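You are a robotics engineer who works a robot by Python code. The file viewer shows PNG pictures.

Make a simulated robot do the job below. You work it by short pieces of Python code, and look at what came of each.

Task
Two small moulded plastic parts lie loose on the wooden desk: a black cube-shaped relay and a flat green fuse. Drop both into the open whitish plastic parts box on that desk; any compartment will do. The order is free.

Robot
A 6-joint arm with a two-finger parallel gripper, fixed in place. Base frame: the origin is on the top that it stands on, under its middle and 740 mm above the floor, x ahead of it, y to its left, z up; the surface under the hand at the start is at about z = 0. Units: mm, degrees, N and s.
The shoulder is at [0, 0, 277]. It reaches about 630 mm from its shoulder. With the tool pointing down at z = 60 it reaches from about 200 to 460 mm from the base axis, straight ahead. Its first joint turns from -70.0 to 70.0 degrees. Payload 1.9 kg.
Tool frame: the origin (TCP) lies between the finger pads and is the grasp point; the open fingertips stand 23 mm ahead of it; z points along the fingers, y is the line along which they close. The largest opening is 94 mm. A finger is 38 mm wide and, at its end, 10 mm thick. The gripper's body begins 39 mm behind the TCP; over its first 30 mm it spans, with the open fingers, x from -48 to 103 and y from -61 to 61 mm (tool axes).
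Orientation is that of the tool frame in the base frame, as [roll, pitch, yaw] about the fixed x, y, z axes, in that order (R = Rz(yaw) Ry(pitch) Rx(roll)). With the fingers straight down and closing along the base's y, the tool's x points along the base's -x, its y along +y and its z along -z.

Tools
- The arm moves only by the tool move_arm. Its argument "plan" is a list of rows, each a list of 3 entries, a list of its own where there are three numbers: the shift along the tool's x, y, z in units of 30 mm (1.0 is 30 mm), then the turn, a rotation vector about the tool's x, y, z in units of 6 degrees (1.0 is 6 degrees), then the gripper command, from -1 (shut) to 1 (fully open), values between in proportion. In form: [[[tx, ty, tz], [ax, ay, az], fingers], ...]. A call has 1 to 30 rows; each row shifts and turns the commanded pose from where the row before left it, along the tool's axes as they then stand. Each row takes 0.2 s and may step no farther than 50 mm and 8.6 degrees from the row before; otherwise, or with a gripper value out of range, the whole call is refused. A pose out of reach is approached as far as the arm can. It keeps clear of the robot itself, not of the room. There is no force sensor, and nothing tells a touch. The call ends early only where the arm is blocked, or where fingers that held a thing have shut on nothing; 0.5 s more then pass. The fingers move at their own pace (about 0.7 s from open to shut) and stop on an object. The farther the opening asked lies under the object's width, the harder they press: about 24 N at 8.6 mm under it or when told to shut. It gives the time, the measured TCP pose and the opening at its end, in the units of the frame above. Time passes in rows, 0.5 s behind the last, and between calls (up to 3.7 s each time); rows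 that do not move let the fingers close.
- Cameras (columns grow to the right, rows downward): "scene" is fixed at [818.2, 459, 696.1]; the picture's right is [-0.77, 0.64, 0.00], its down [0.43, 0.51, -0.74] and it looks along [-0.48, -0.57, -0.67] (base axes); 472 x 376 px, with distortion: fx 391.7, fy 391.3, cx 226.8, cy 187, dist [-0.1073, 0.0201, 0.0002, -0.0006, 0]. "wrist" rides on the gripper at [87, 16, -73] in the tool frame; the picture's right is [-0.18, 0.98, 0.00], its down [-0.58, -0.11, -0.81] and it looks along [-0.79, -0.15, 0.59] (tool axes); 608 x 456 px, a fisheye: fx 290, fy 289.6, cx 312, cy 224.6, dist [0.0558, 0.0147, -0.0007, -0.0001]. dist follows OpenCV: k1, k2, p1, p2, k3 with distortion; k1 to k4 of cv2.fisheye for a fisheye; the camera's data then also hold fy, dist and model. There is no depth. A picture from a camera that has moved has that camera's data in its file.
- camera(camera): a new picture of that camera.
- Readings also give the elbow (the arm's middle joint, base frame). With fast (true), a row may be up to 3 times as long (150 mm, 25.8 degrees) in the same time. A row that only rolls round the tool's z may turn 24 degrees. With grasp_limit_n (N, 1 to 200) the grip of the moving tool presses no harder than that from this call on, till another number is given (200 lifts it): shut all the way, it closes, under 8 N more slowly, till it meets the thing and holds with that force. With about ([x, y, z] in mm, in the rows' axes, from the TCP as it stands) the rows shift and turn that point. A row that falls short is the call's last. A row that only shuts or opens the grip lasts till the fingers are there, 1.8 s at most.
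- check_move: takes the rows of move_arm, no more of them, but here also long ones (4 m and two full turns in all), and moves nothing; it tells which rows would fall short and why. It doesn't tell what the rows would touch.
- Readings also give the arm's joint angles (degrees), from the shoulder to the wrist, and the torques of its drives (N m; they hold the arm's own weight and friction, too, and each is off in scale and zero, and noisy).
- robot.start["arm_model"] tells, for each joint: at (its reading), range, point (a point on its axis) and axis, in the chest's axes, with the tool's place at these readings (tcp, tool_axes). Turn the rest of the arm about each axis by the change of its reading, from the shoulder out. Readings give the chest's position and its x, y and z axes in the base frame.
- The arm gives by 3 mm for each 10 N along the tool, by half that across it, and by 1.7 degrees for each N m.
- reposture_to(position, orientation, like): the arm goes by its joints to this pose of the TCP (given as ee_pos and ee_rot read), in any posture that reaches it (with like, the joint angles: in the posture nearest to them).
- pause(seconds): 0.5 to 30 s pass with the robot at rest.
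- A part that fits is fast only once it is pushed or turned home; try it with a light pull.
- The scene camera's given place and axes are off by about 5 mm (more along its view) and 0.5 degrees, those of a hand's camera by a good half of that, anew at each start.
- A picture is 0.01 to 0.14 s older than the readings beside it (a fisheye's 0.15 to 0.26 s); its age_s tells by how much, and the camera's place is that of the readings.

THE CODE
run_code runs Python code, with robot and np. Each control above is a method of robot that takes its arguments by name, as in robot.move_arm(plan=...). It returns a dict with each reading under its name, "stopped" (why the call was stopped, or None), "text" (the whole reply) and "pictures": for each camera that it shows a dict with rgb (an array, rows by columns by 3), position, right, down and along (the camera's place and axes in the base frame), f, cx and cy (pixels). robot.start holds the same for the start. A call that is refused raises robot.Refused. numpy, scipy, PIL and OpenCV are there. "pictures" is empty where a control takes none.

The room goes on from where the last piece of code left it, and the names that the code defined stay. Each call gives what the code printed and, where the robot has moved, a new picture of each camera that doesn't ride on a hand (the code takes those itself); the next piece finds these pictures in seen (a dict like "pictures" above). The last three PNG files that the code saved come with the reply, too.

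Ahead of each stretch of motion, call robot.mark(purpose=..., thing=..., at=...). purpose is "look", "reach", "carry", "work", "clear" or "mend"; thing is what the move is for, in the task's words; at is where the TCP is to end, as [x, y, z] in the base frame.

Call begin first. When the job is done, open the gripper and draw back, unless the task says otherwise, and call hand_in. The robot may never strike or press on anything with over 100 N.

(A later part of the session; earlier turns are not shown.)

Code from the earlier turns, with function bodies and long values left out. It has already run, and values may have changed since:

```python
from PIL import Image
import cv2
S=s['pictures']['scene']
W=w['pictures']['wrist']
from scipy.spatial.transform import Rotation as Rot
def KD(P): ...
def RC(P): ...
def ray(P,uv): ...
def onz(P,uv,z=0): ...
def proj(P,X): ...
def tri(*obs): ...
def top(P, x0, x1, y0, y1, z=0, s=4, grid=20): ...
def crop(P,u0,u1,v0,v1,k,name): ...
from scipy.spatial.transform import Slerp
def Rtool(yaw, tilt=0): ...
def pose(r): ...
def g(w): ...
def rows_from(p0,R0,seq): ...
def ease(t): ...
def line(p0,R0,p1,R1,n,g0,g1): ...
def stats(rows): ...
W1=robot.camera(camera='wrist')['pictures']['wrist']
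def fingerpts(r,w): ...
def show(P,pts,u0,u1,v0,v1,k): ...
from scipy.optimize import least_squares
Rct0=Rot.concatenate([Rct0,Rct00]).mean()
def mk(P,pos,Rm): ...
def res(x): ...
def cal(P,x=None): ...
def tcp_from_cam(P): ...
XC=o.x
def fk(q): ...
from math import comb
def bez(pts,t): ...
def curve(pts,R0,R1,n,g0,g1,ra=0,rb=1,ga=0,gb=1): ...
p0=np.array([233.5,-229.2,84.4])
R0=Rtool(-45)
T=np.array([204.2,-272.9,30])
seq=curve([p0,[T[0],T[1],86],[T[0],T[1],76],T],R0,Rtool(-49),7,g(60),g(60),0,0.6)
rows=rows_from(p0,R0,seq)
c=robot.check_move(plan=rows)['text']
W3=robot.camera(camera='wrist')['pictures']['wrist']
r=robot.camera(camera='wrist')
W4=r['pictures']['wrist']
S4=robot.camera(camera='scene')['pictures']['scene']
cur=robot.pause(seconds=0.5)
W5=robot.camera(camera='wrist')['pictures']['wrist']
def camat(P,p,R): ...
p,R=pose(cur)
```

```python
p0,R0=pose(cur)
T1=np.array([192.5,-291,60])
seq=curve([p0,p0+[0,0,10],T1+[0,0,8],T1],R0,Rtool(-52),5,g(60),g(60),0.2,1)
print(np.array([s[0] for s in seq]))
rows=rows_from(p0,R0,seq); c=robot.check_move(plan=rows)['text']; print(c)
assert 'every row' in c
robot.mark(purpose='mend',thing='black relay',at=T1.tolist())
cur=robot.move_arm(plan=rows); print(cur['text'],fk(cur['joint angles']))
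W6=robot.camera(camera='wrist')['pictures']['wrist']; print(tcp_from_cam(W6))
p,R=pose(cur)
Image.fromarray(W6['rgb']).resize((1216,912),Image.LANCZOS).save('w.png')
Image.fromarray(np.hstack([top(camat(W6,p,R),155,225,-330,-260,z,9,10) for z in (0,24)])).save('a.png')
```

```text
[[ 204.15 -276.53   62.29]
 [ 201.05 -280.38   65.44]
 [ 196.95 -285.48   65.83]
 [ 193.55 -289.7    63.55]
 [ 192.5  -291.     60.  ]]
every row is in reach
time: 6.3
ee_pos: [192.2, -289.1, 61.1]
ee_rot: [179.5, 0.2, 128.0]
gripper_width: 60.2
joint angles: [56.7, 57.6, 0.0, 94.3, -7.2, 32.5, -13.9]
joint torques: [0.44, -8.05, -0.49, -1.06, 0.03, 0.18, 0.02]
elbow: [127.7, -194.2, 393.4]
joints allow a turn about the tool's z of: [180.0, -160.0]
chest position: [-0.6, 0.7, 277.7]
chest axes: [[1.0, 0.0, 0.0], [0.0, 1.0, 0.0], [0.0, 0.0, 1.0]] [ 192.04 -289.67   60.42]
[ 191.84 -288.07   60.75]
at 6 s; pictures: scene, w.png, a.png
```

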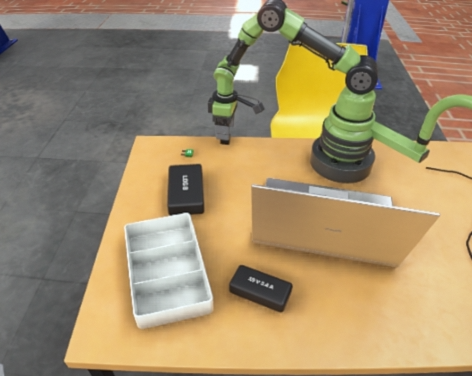

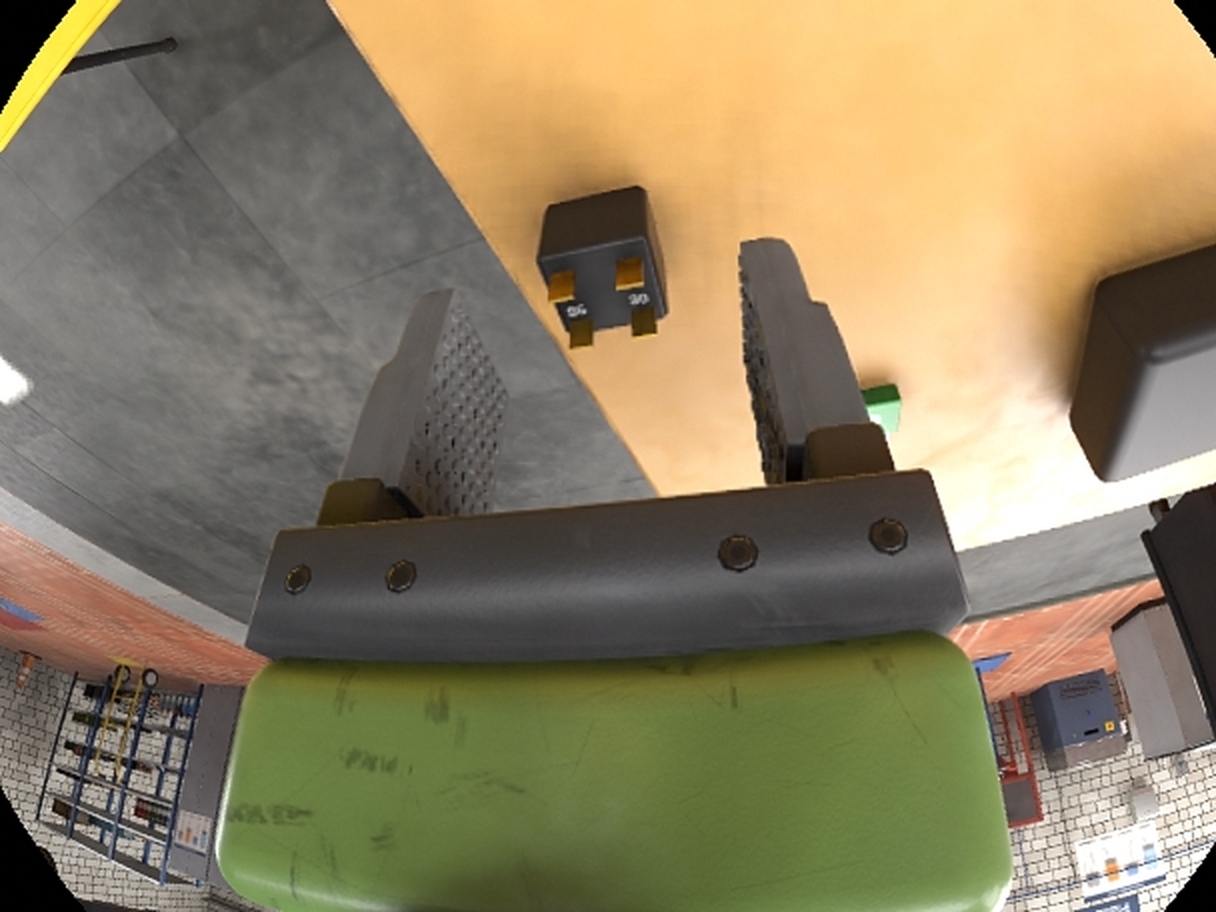

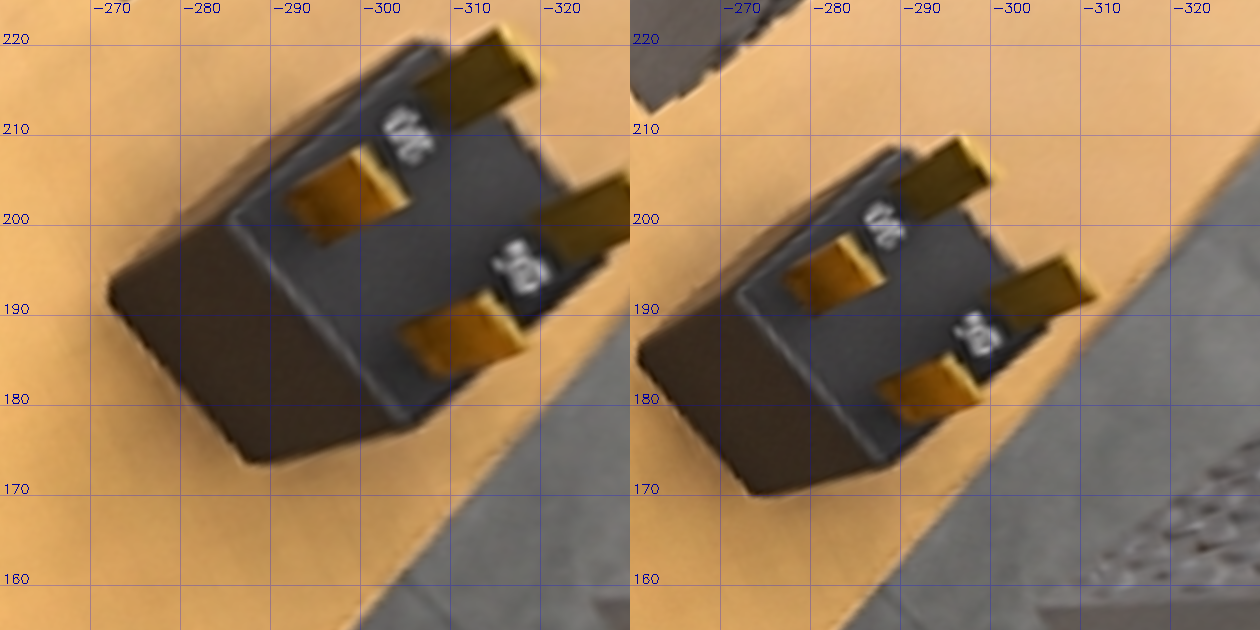

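```python
p0,R0=pose(cur); p0[2]=60.6
T=np.array([191.2,-289.2,30])
seq=line(p0,R0,T,Rtool(-51.5),4,g(60),g(54))
seq+=[(T,Rtool(-51.5),g(50)),(T,Rtool(-51.5),-1)]
rows=rows_from(p0,R0,seq); rows[-1]=[[0,0,0],[0,0,0],-1]; rows.pop(-2)
robot.mark(purpose='reach',thing='black relay',at=T.tolist())
cur=robot.move_arm(plan=rows,grasp_limit_n=15); print(cur['text'],fk(cur['joint angles']))
W7=robot.camera(camera='wrist')['pictures']['wrist']
Image.fromarray(W7['rgb']).resize((1216,912),Image.LANCZOS).save('w.png')
# scene camera fit against points measured by the wrist camera
def uv_of(P,X): return proj(P,X)[0]
p,R=pose(robot.start); Wc=camat(W,np.array([222.8,-231.3,283.4]),R)
known=[([310.3,-310.5,7.5],(188.7,151.4)),([414.5,-183.5,36],uv_of(S,[409.5,-194.5,36])),([432,-158.5,36],uv_of(S,[428,-169.5,36]))]
pairs=[((125.0,225.3),(395.3,230)),((212,298),(526.3,206.3)),((252,185.7),(588.5,256.2)),((136,135.5),(173,153))]
def res2(x):
    Q=mk(S,S['position']+x[:3],Rot.from_matrix(RC(S).T)*Rot.from_rotvec(x[3:6],degrees=True))
    e=[(uv_of(Q,X)-uv)/0.5 for X,uv in known]
    for a,b in pairs:
        X,_=tri((Q,a),(Wc,b)); e+=[(uv_of(Q,X)-a)/0.7,(uv_of(Wc,X)-b)/1.0]
    return np.concatenate(e+[x[:3]/5,x[3:]/0.5])
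o=least_squares(res2,np.zeros(6),diff_step=None,x_scale=[5,5,5,.5,.5,.5]); print(o.x,o.fun); XS=o.x
def cals(P): return mk(P,S['position']+XS[:3],Rot.from_matrix(RC(S).T)*Rot.from_rotvec(XS[3:6],degrees=True))
for a,b in pairs: print(tri((cals(S),a),(Wc,b)))
Image.fromarray(np.hstack([top(P,440,740,-170,160,50,2.4,20) for P in (cals(S),Wc)])).save('a.png')
```

```text
time: 8.6
ee_pos: [189.9, -290.7, 28.8]
ee_rot: [179.9, 0.1, 128.3]
gripper_width: 27.4
joint angles: [56.9, 63.6, 0.0, 92.1, -6.9, 28.0, -12.4]
joint torques: [-0.02, -8.24, -0.68, -0.95, -0.05, 0.1, 0.08]
elbow: [132.0, -202.1, 370.7]
joints allow a turn about the tool's z of: [180.0, -160.0]
chest position: [-0.6, 0.7, 277.7]
chest axes: [[1.0, 0.0, 0.0], [0.0, 1.0, 0.0], [0.0, 0.0, 1.0]] [ 189.9  -290.9    28.29]
[ 2.12  5.46 -1.64 -0.11  0.11  0.  ] [ 0.86 -1.2  -0.93  0.7  -0.26  0.5   0.33  0.22 -0.21  0.24  0.08  0.02
 -0.05  0.03  0.35  0.02 -0.29  0.15 -0.11 -0.12  0.13 -0.17  0.42  1.09
 -0.33 -0.21  0.22  0.  ]
(array([ 613.11, -134.65,   44.93]), [array([0.2, 0.2]), array([-0.2,  0.2])])
(array([579.48, 136.64,  45.65]), [array([0.1, 0. ]), array([-0.,  0.])])
(array([448.76,  95.07, 227.67]), [array([0.2, 0. ]), array([-0.3,  0.1])])
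(array([ 383.28, -495.59,   -2.31]), [array([-0.1, -0.1]), array([ 0.1, -0.2])])
at 9 s; pictures: scene, w.png, a.png
```

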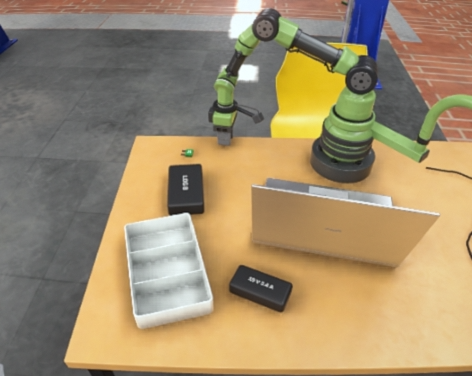

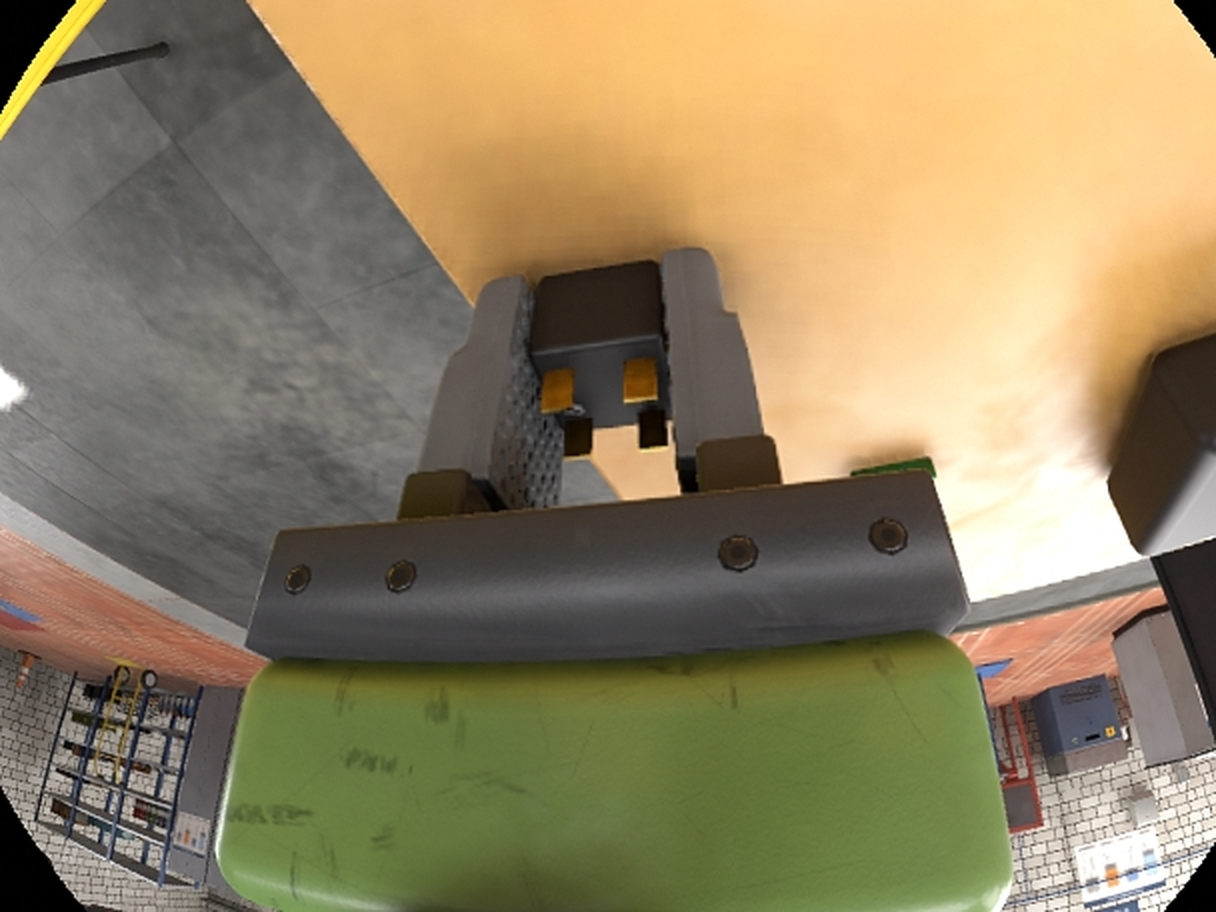

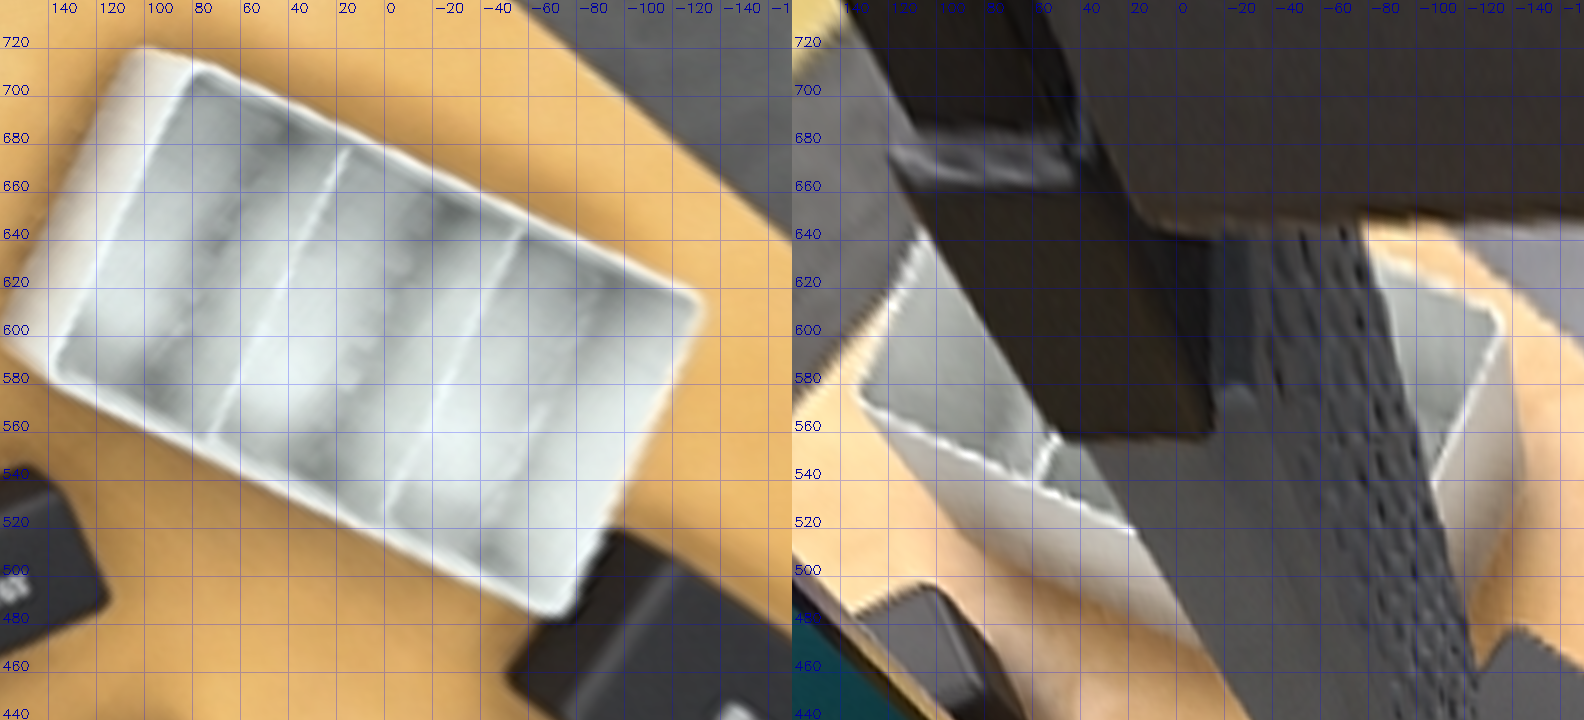

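```python
p0,R0=pose(cur)
RB=Rtool(-23,38); A=np.array([533,-59,100.])
seq=curve([p0,p0+[0,0,130],[470,-120,170],A],R0,RB,16,-1,-1,0.12,0.95)
print(np.array([s[0] for s in seq]))
rows=rows_from(p0,R0,seq); print(stats(rows)); c=robot.check_move(plan=rows)['text']; print(c)
assert 'every row' in c
robot.mark(purpose='carry',thing='black relay',at=[534,-59,52])
cur=robot.move_arm(plan=rows); print(cur['text'],fk(cur['joint angles']))
W8=robot.camera(camera='wrist')['pictures']['wrist']; print(tcp_from_cam(W8))
S8=robot.camera(camera='scene')['pictures']['scene']
p,R=pose(cur)
Image.fromarray(W8['rgb']).resize((1216,912),Image.LANCZOS).save('w.png')
Image.fromarray(np.hstack([top(P,450,660,-160,50,45,3.6,20) for P in (cals(S),camat(W8,p,R))])).save('a.png')
crop(S8,90,330,90,340,4,'c.png')
```

```text
[[ 191.64 -289.64   46.05]
 [ 198.92 -285.17   66.52]
 [ 213.31 -276.31   86.7 ]
 [ 233.89 -263.55  104.1 ]
 [ 258.9  -247.92  118.  ]
 [ 286.88 -230.29  128.51]
 [ 316.67 -211.33  135.94]
 [ 347.35 -191.56  140.53]
 [ 378.1  -171.47  142.51]
 [ 408.16 -151.49  142.06]
 [ 436.79 -132.05  139.33]
 [ 463.25 -113.58  134.47]
 [ 486.81  -96.53  127.68]
 [ 506.71  -81.39  119.24]
 [ 522.27  -68.69  109.67]
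 [ 533.    -59.    100.  ]]
(16, np.float64(36.786005975076556), np.float64(4.4374979846579965))
every row is in reach
time: 12.4
ee_pos: [534.6, -60.2, 99.4]
ee_rot: [-180.0, 37.7, 156.7]
gripper_width: 27.5
joint angles: [2.6, 76.0, 0.0, 45.4, -37.4, 29.9, 36.4]
joint torques: [-0.17, -10.47, -0.57, -3.03, -0.16, -0.3, 0.02]
elbow: [255.7, -9.2, 315.0]
joints allow a turn about the tool's z of: [130.0, -210.0]
chest position: [-0.6, 0.7, 277.7]
chest axes: [[1.0, 0.0, 0.0], [0.0, 1.0, 0.0], [0.0, 0.0, 1.0]] [534.54 -60.44  98.78]
[534.13 -61.04  98.93]
at 12 s; pictures: scene, w.png, a.png, c.png
```

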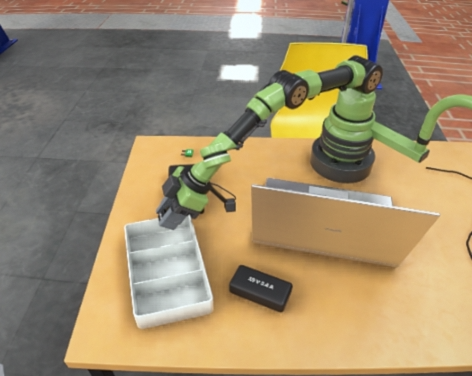

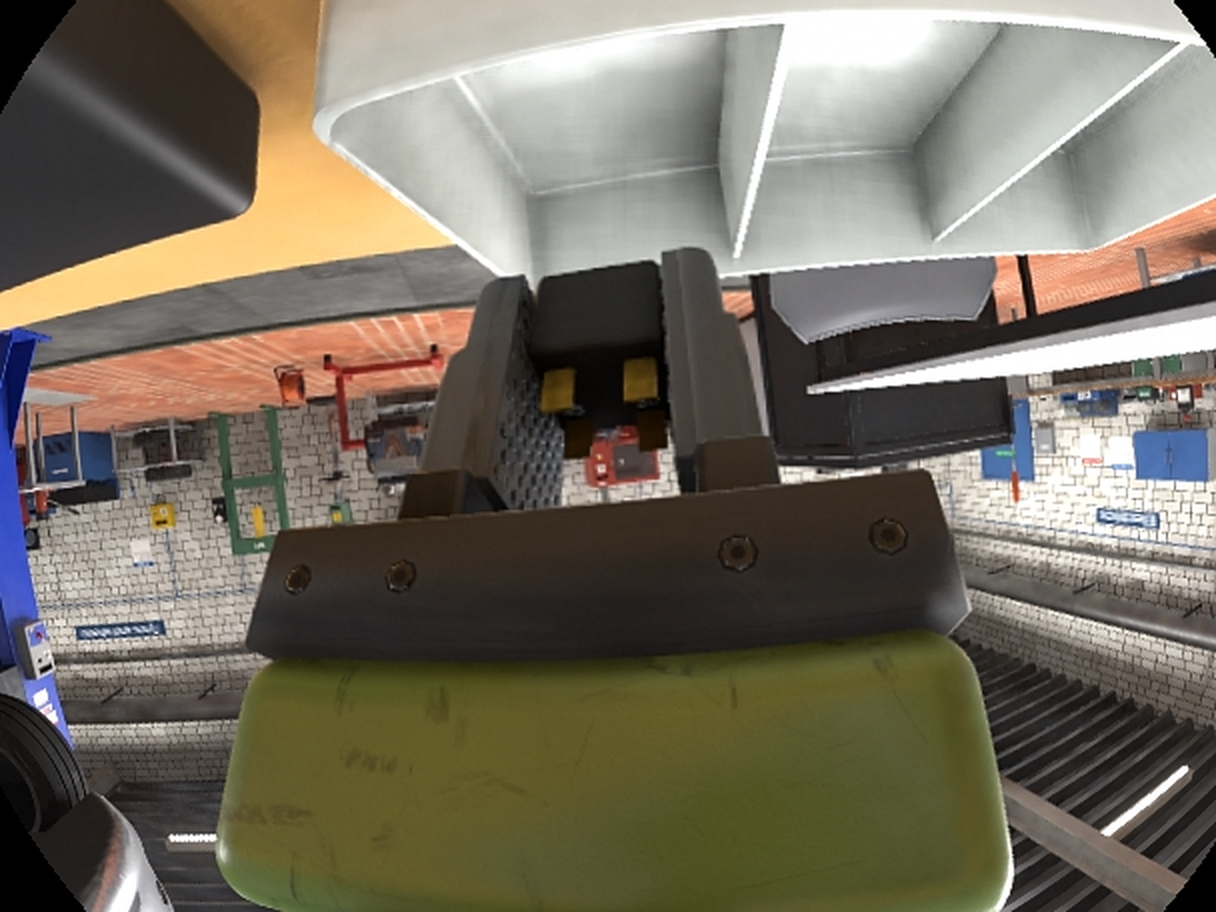

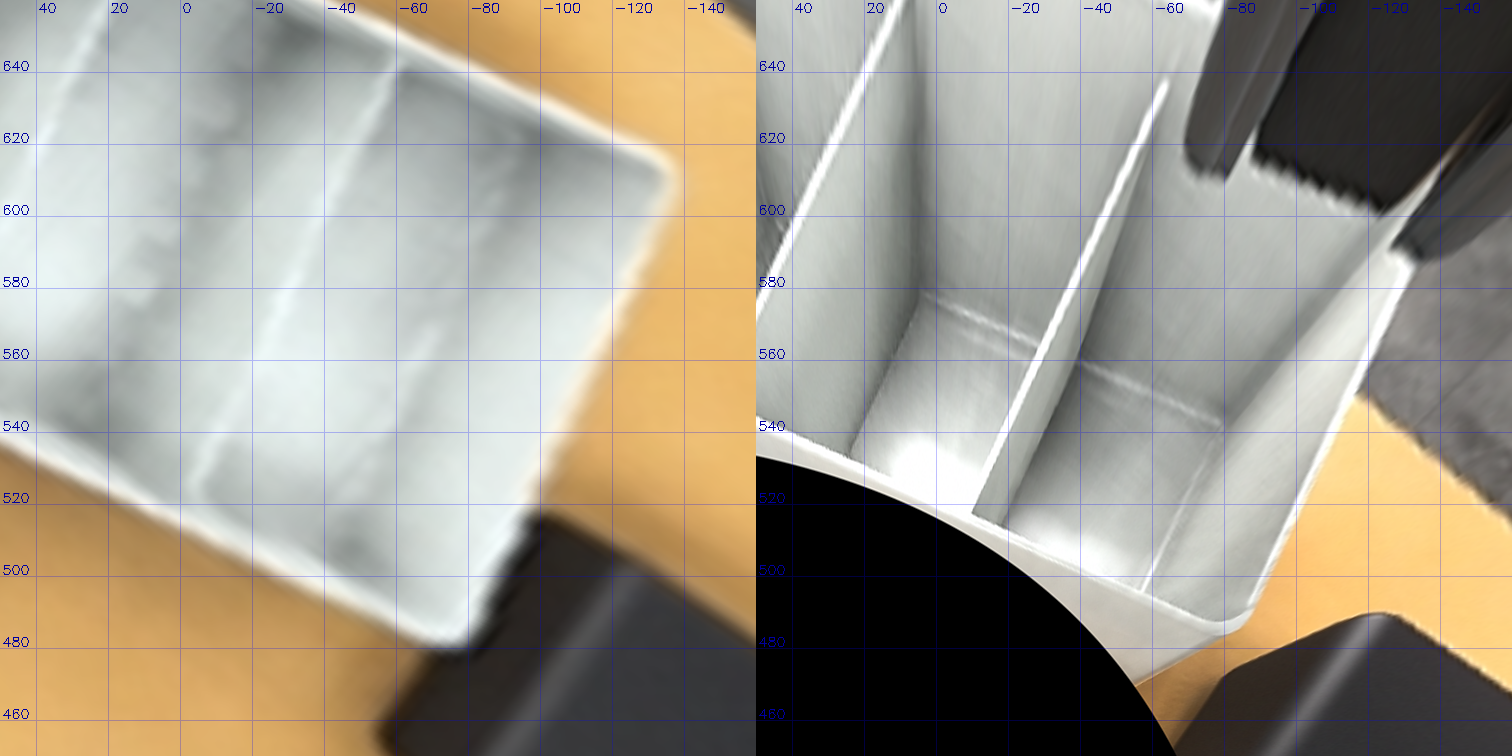

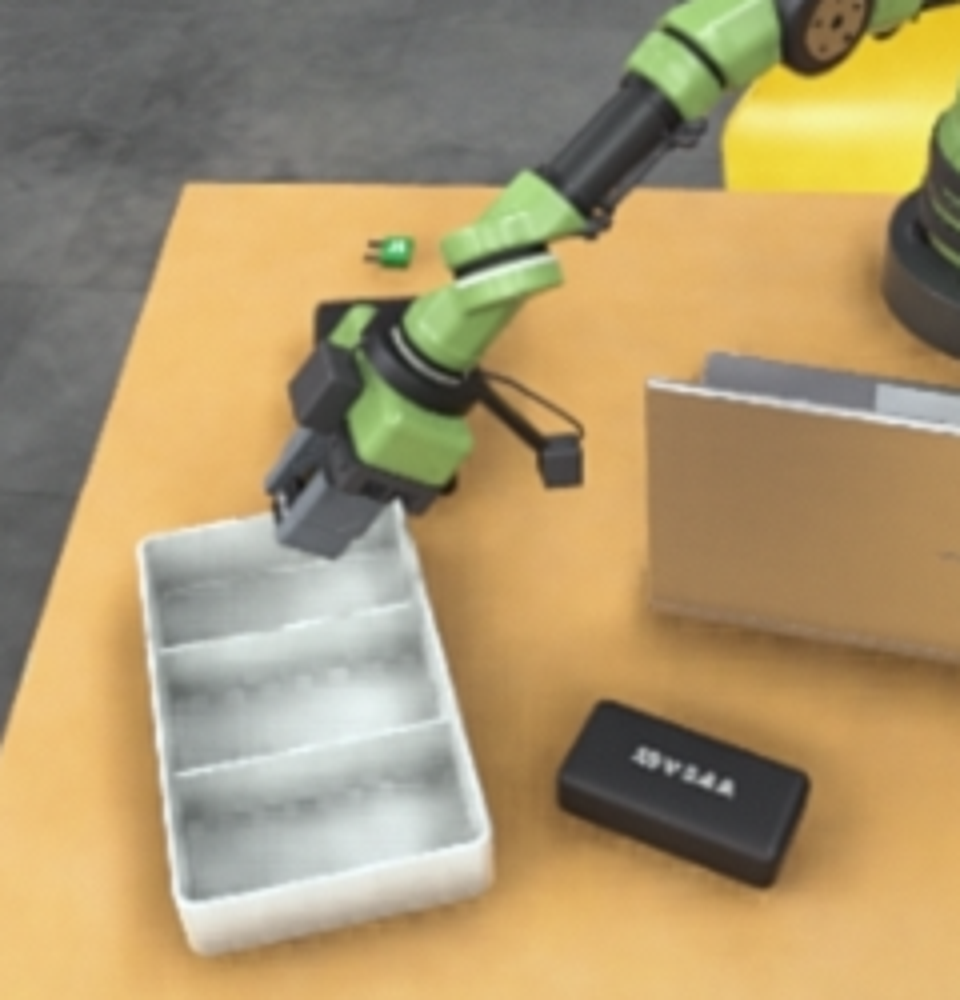

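```python
p0,R0=pose(cur)
B=np.array([539,-62.5,54.])
seq=line(p0,R0,B,RB,5,-1,-1)
rows=rows_from(p0,R0,seq); c=robot.check_move(plan=rows)['text']; print(c)
assert 'every row' in c
robot.mark(purpose='carry',thing='black relay',at=B.tolist())
cur=robot.move_arm(plan=rows); print(cur['text'])
assert cur['stopped'] is None
robot.mark(purpose='clear',thing='black relay',at=B.tolist())
cur=robot.move_arm(plan=[[[0,0,0],[0,0,0],g(39)]]); print(cur['text'])
W9=robot.camera(camera='wrist')['pictures']['wrist']
S9=robot.camera(camera='scene')['pictures']['scene']
Image.fromarray(W9['rgb']).resize((1216,912),Image.LANCZOS).save('w.png')
crop(S9,110,270,130,340,5,'c.png')
```

```text
every row is in reach
time: 14.1
ee_pos: [538.8, -62.2, 51.6]
ee_rot: [-179.7, 38.2, 157.4]
gripper_width: 27.5
joint angles: [2.8, 87.0, 0.0, 33.7, -36.8, 29.9, 34.9]
joint torques: [-0.05, -10.46, -0.87, -2.96, -0.32, -0.45, 0.11]
elbow: [257.7, -13.5, 266.9]
joints allow a turn about the tool's z of: [140.0, -200.0]
chest position: [-0.6, 0.7, 277.7]
chest axes: [[1.0, 0.0, 0.0], [0.0, 1.0, 0.0], [0.0, 0.0, 1.0]]
time: 14.9
ee_pos: [538.9, -62.1, 51.5]
ee_rot: [-179.7, 38.2, 157.5]
gripper_width: 38.7
joint angles: [2.8, 87.0, 0.0, 33.7, -36.8, 29.9, 34.9]
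joint torques: [0.03, -10.85, -0.67, -2.5, -0.24, -0.34, 0.07]
elbow: [257.7, -13.5, 266.9]
joints allow a turn about the tool's z of: [140.0, -200.0]
chest position: [-0.6, 0.7, 277.7]
chest axes: [[1.0, 0.0, 0.0], [0.0, 1.0, 0.0], [0.0, 0.0, 1.0]]
at 15 s; pictures: scene, w.png, c.png
```

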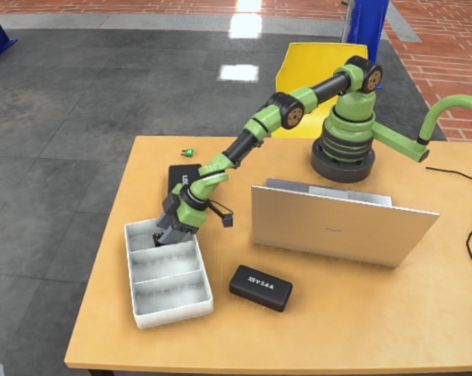

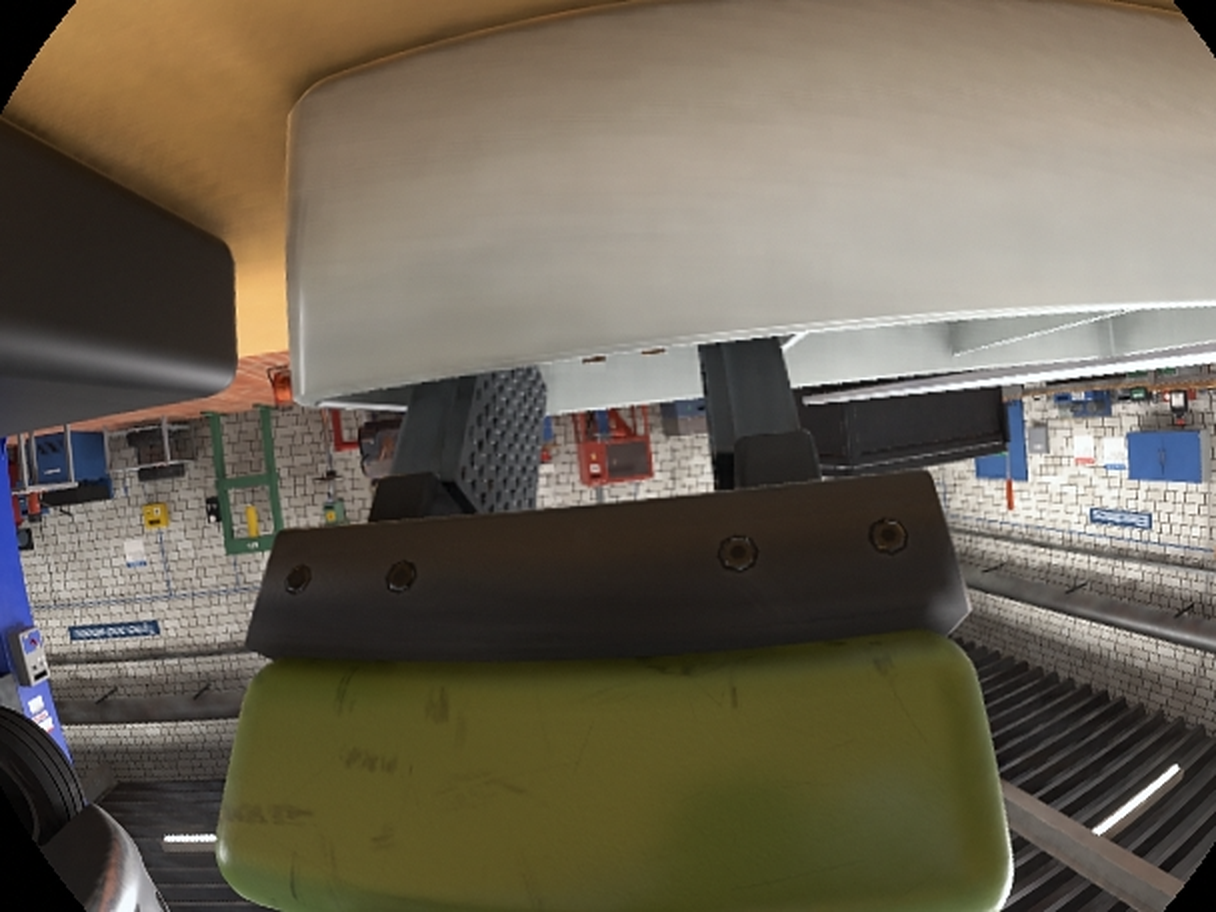

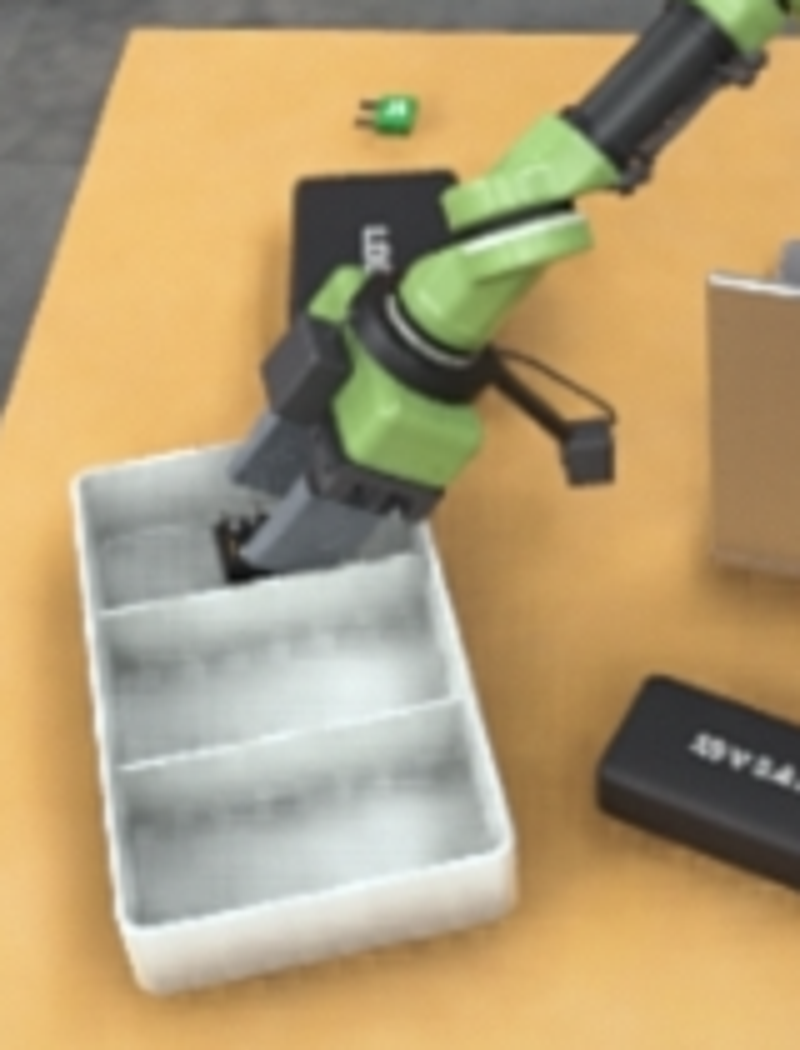

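```python
p0,R0=pose(cur)
U=np.array([526,-57,102.])
rows=rows_from(p0,R0,line(p0,R0,U,RB,3,g(39),g(39)))
robot.mark(purpose='clear',thing='black relay',at=U.tolist())
cur=robot.move_arm(plan=rows); print(cur['text'])
assert cur['stopped'] is None
W10=robot.camera(camera='wrist')['pictures']['wrist']; P10=pose(cur)
p0,R0=pose(cur)
F=np.array([309.5,-310.5,62.]); RF=Rtool(-46)
seq=curve([p0,[470,-110,140],[315,-305,150],F],R0,RF,14,g(39),g(60),0,0.85,0.1,0.6)
print(np.array([s[0] for s in seq]))
rows=rows_from(p0,R0,seq); print(stats(rows)); c=robot.check_move(plan=rows)['text']; print(c)
assert 'every row' in c
robot.mark(purpose='reach',thing='green fuse',at=[309.5,-310.5,25])
cur=robot.move_arm(plan=rows); print(cur['text'],fk(cur['joint angles']))
W11=robot.camera(camera='wrist')['pictures']['wrist']; print(tcp_from_cam(W11))
p,R=pose(cur)
Image.fromarray(np.hstack([W10['rgb'],W11['rgb']])).resize((1824,684),Image.LANCZOS).save('w.png')
Image.fromarray(np.hstack([top(camat(W11,p,R),275,345,-345,-275,z,9,10) for z in (0,8)])).save('a.png')
```

```text
time: 16.2
ee_pos: [526.1, -55.9, 105.4]
ee_rot: [179.9, 37.7, 157.2]
gripper_width: 38.7
joint angles: [2.3, 72.0, 0.0, 53.3, -40.8, 25.9, 42.2]
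joint torques: [-0.18, -10.82, -0.48, -2.69, -0.13, -0.25, 0.02]
elbow: [252.0, -6.1, 333.3]
joints allow a turn about the tool's z of: [130.0, -210.0]
chest position: [-0.6, 0.7, 277.7]
chest axes: [[1.0, 0.0, 0.0], [0.0, 1.0, 0.0], [0.0, 0.0, 1.0]]
[[ 515.77  -66.28  110.98]
 [ 502.31  -80.62  116.58]
 [ 486.3   -98.39  121.63]
 [ 468.31 -118.94  125.79]
 [ 448.87 -141.62  128.79]
 [ 428.51 -165.76  130.37]
 [ 407.75 -190.65  130.29]
 [ 387.15 -215.59  128.27]
 [ 367.28 -239.8   124.  ]
 [ 348.82 -262.43  117.07]
 [ 332.62 -282.35  106.97]
 [ 319.87 -298.01   93.33]
 [ 312.13 -307.44   77.06]
 [ 309.5  -310.5    62.  ]]
(14, np.float64(32.41244457337596), np.float64(4.605931845631275))
every row is in reach
time: 19.5
ee_pos: [309.7, -309.8, 59.5]
ee_rot: [179.6, 0.3, 133.7]
gripper_width: 58.8
joint angles: [45.1, 75.0, 0.0, 49.2, -17.2, 64.9, -16.7]
joint torques: [0.08, -9.58, -0.65, -2.23, -0.11, -0.01, 0.1]
elbow: [178.1, -179.4, 318.7]
joints allow a turn about the tool's z of: [190.0, -150.0]
chest position: [-0.6, 0.7, 277.7]
chest axes: [[1.0, 0.0, 0.0], [0.0, 1.0, 0.0], [0.0, 0.0, 1.0]] [ 309.54 -309.16   59.51]
[ 309.06 -308.74   59.57]
at 19 s; pictures: scene, w.png, a.png
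```

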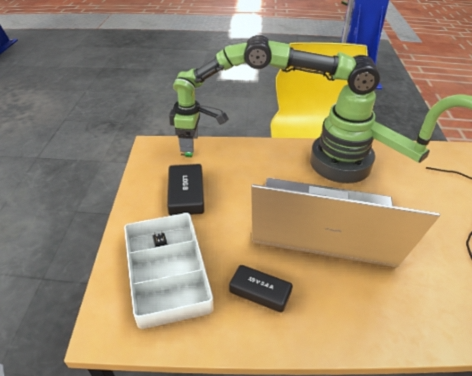

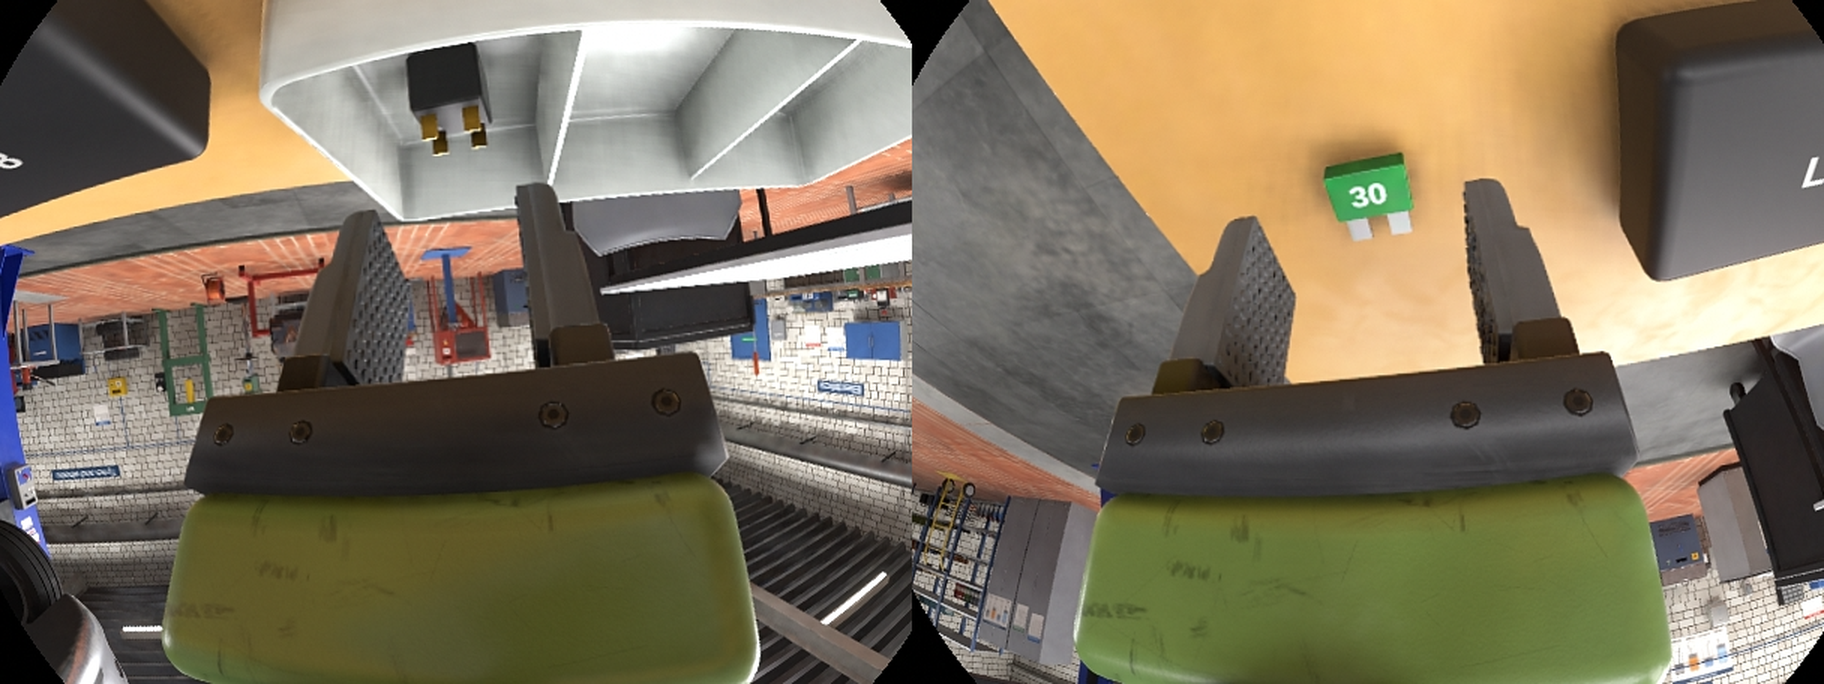

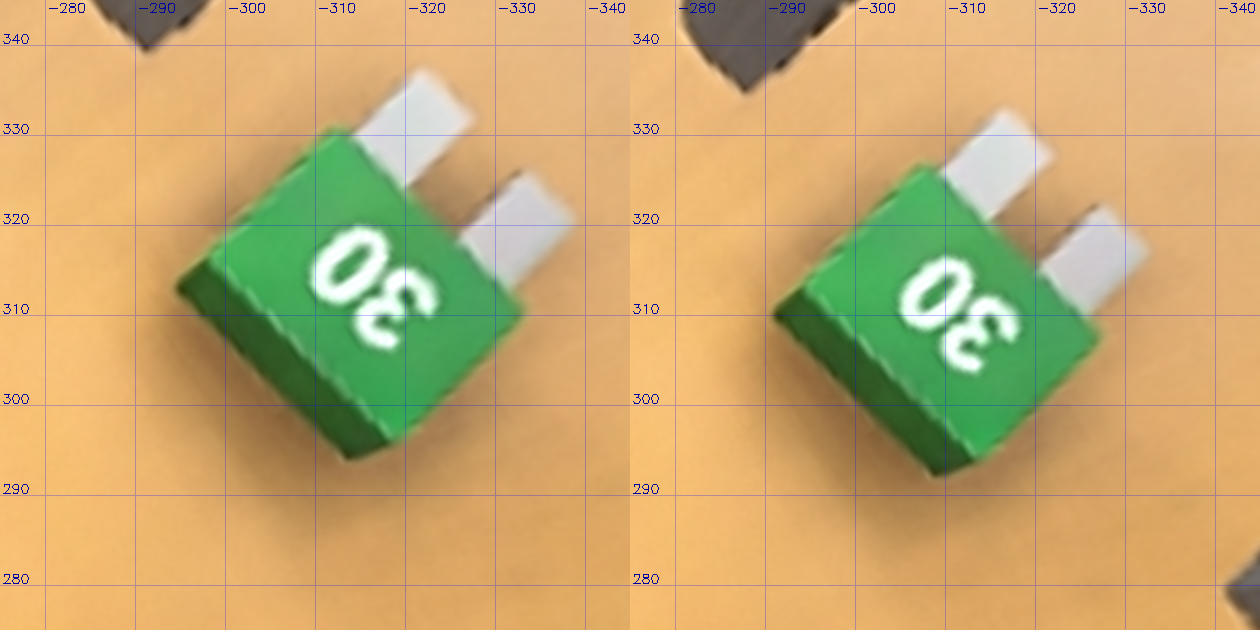

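```python
p0,R0=pose(cur)
T=np.array([310.5,-311,26.3])
rows=rows_from(p0,R0,line(p0,R0,T,Rtool(-45.3),5,g(60),g(50))); c=robot.check_move(plan=rows)['text']; print(c)
assert 'every row' in c
robot.mark(purpose='reach',thing='green fuse',at=[310.5,-311,25])
cur=robot.move_arm(plan=rows); print(cur['text'],fk(cur['joint angles']))
W12=robot.camera(camera='wrist')['pictures']['wrist']; print(tcp_from_cam(W12))
p,R=pose(cur)
Image.fromarray(W12['rgb']).resize((1216,912),Image.LANCZOS).save('w.png')
Image.fromarray(np.hstack([top(camat(W12,p,R),275,345,-345,-275,z,9,10) for z in (0,8)])).save('a.png')
Image.fromarray(np.hstack([top(camat(W10,*P10),470,660,-140,60,z,3.6,20) for z in (26,46)])).save('b.png')
```

```text
every row is in reach
time: 20.9
ee_pos: [308.8, -311.0, 27.0]
ee_rot: [-179.9, -0.2, 134.4]
gripper_width: 51.7
joint angles: [45.2, 82.0, 0.0, 42.7, -17.7, 64.9, -17.3]
joint torques: [0.11, -9.5, -0.71, -2.27, -0.03, 0.11, 0.04]
elbow: [184.2, -182.7, 291.2]
joints allow a turn about the tool's z of: [190.0, -150.0]
chest position: [-0.6, 0.7, 277.7]
chest axes: [[1.0, 0.0, 0.0], [0.0, 1.0, 0.0], [0.0, 0.0, 1.0]] [ 308.91 -311.31   26.5 ]
[ 308.19 -310.39   26.44]
at 21 s; pictures: scene, w.png, a.png, b.png
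```

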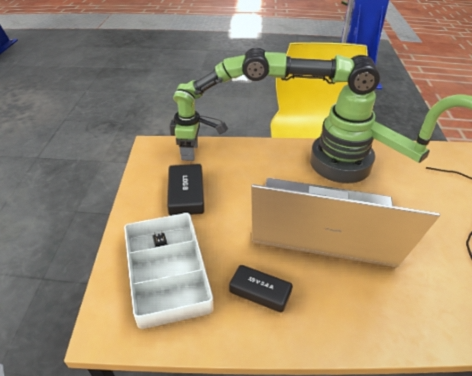

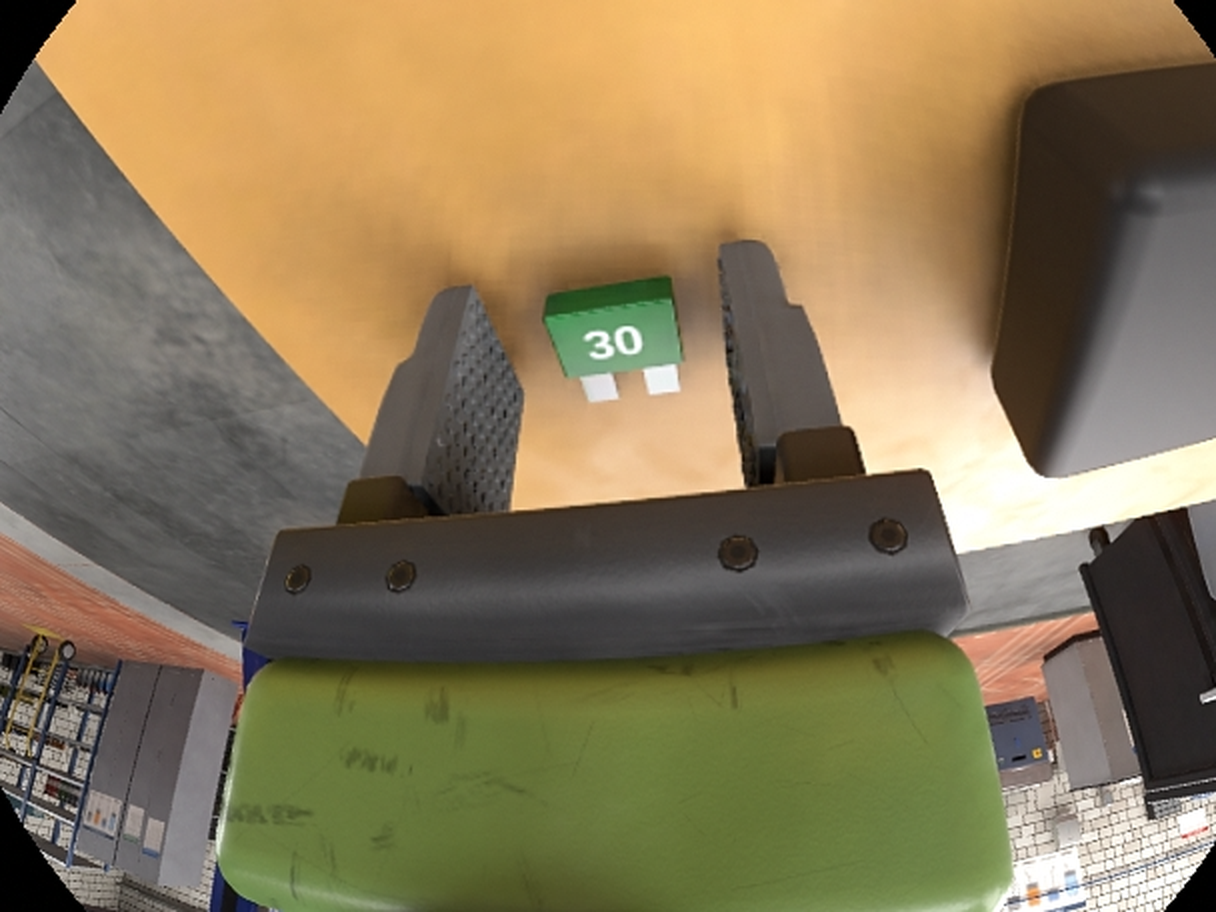

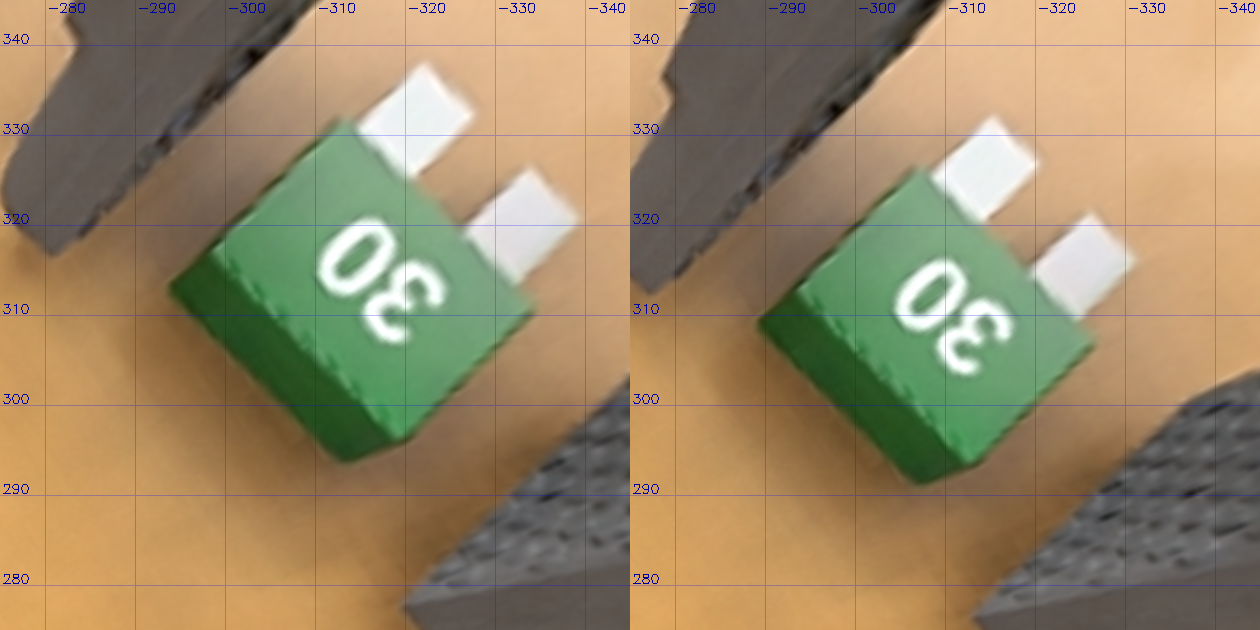

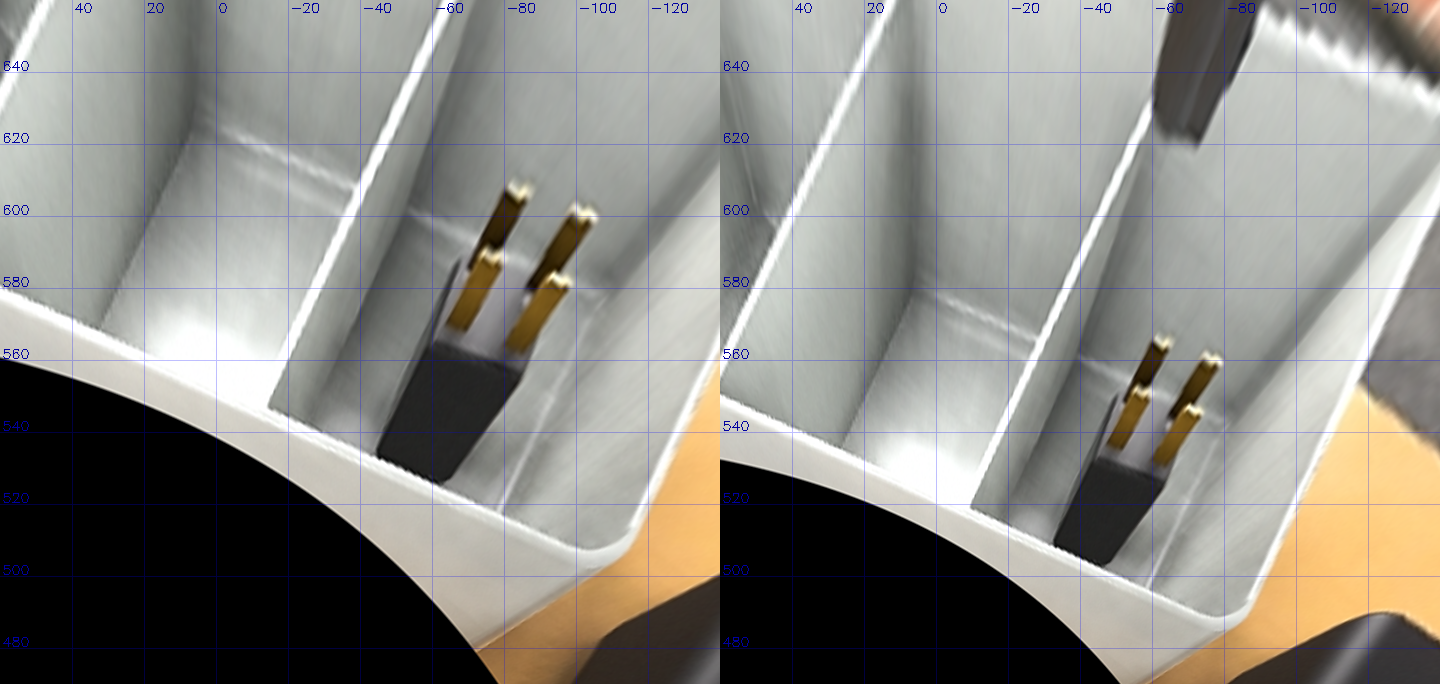

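```python
robot.mark(purpose='reach',thing='green fuse',at=[310,-310,25])
cur=robot.move_arm(plan=[[[0,1.3/30,1.7/30],[0,0,0],g(42)],[[0,0,0],[0,0,0],g(36)],[[0,0,0],[0,0,0],-1]],grasp_limit_n=15); print(cur['text'],fk(cur['joint angles']))
W13=robot.camera(camera='wrist')['pictures']['wrist']
Image.fromarray(W13['rgb']).resize((1216,912),Image.LANCZOS).save('w.png')
```

```text
time: 22.2
ee_pos: [309.5, -309.8, 24.3]
ee_rot: [-179.9, -0.1, 134.6]
gripper_width: 28.6
joint angles: [45.0, 82.5, 0.0, 42.4, -17.7, 64.7, -17.1]
joint torques: [0.17, -10.06, -0.58, -2.21, -0.06, 0.14, 0.05]
elbow: [181.4, -182.3, 286.1]
joints allow a turn about the tool's z of: [190.0, -150.0]
chest position: [-0.6, 0.7, 277.7]
chest axes: [[1.0, 0.0, 0.0], [0.0, 1.0, 0.0], [0.0, 0.0, 1.0]] [ 309.64 -310.09   23.62]
at 22 s; pictures: scene, w.png
```

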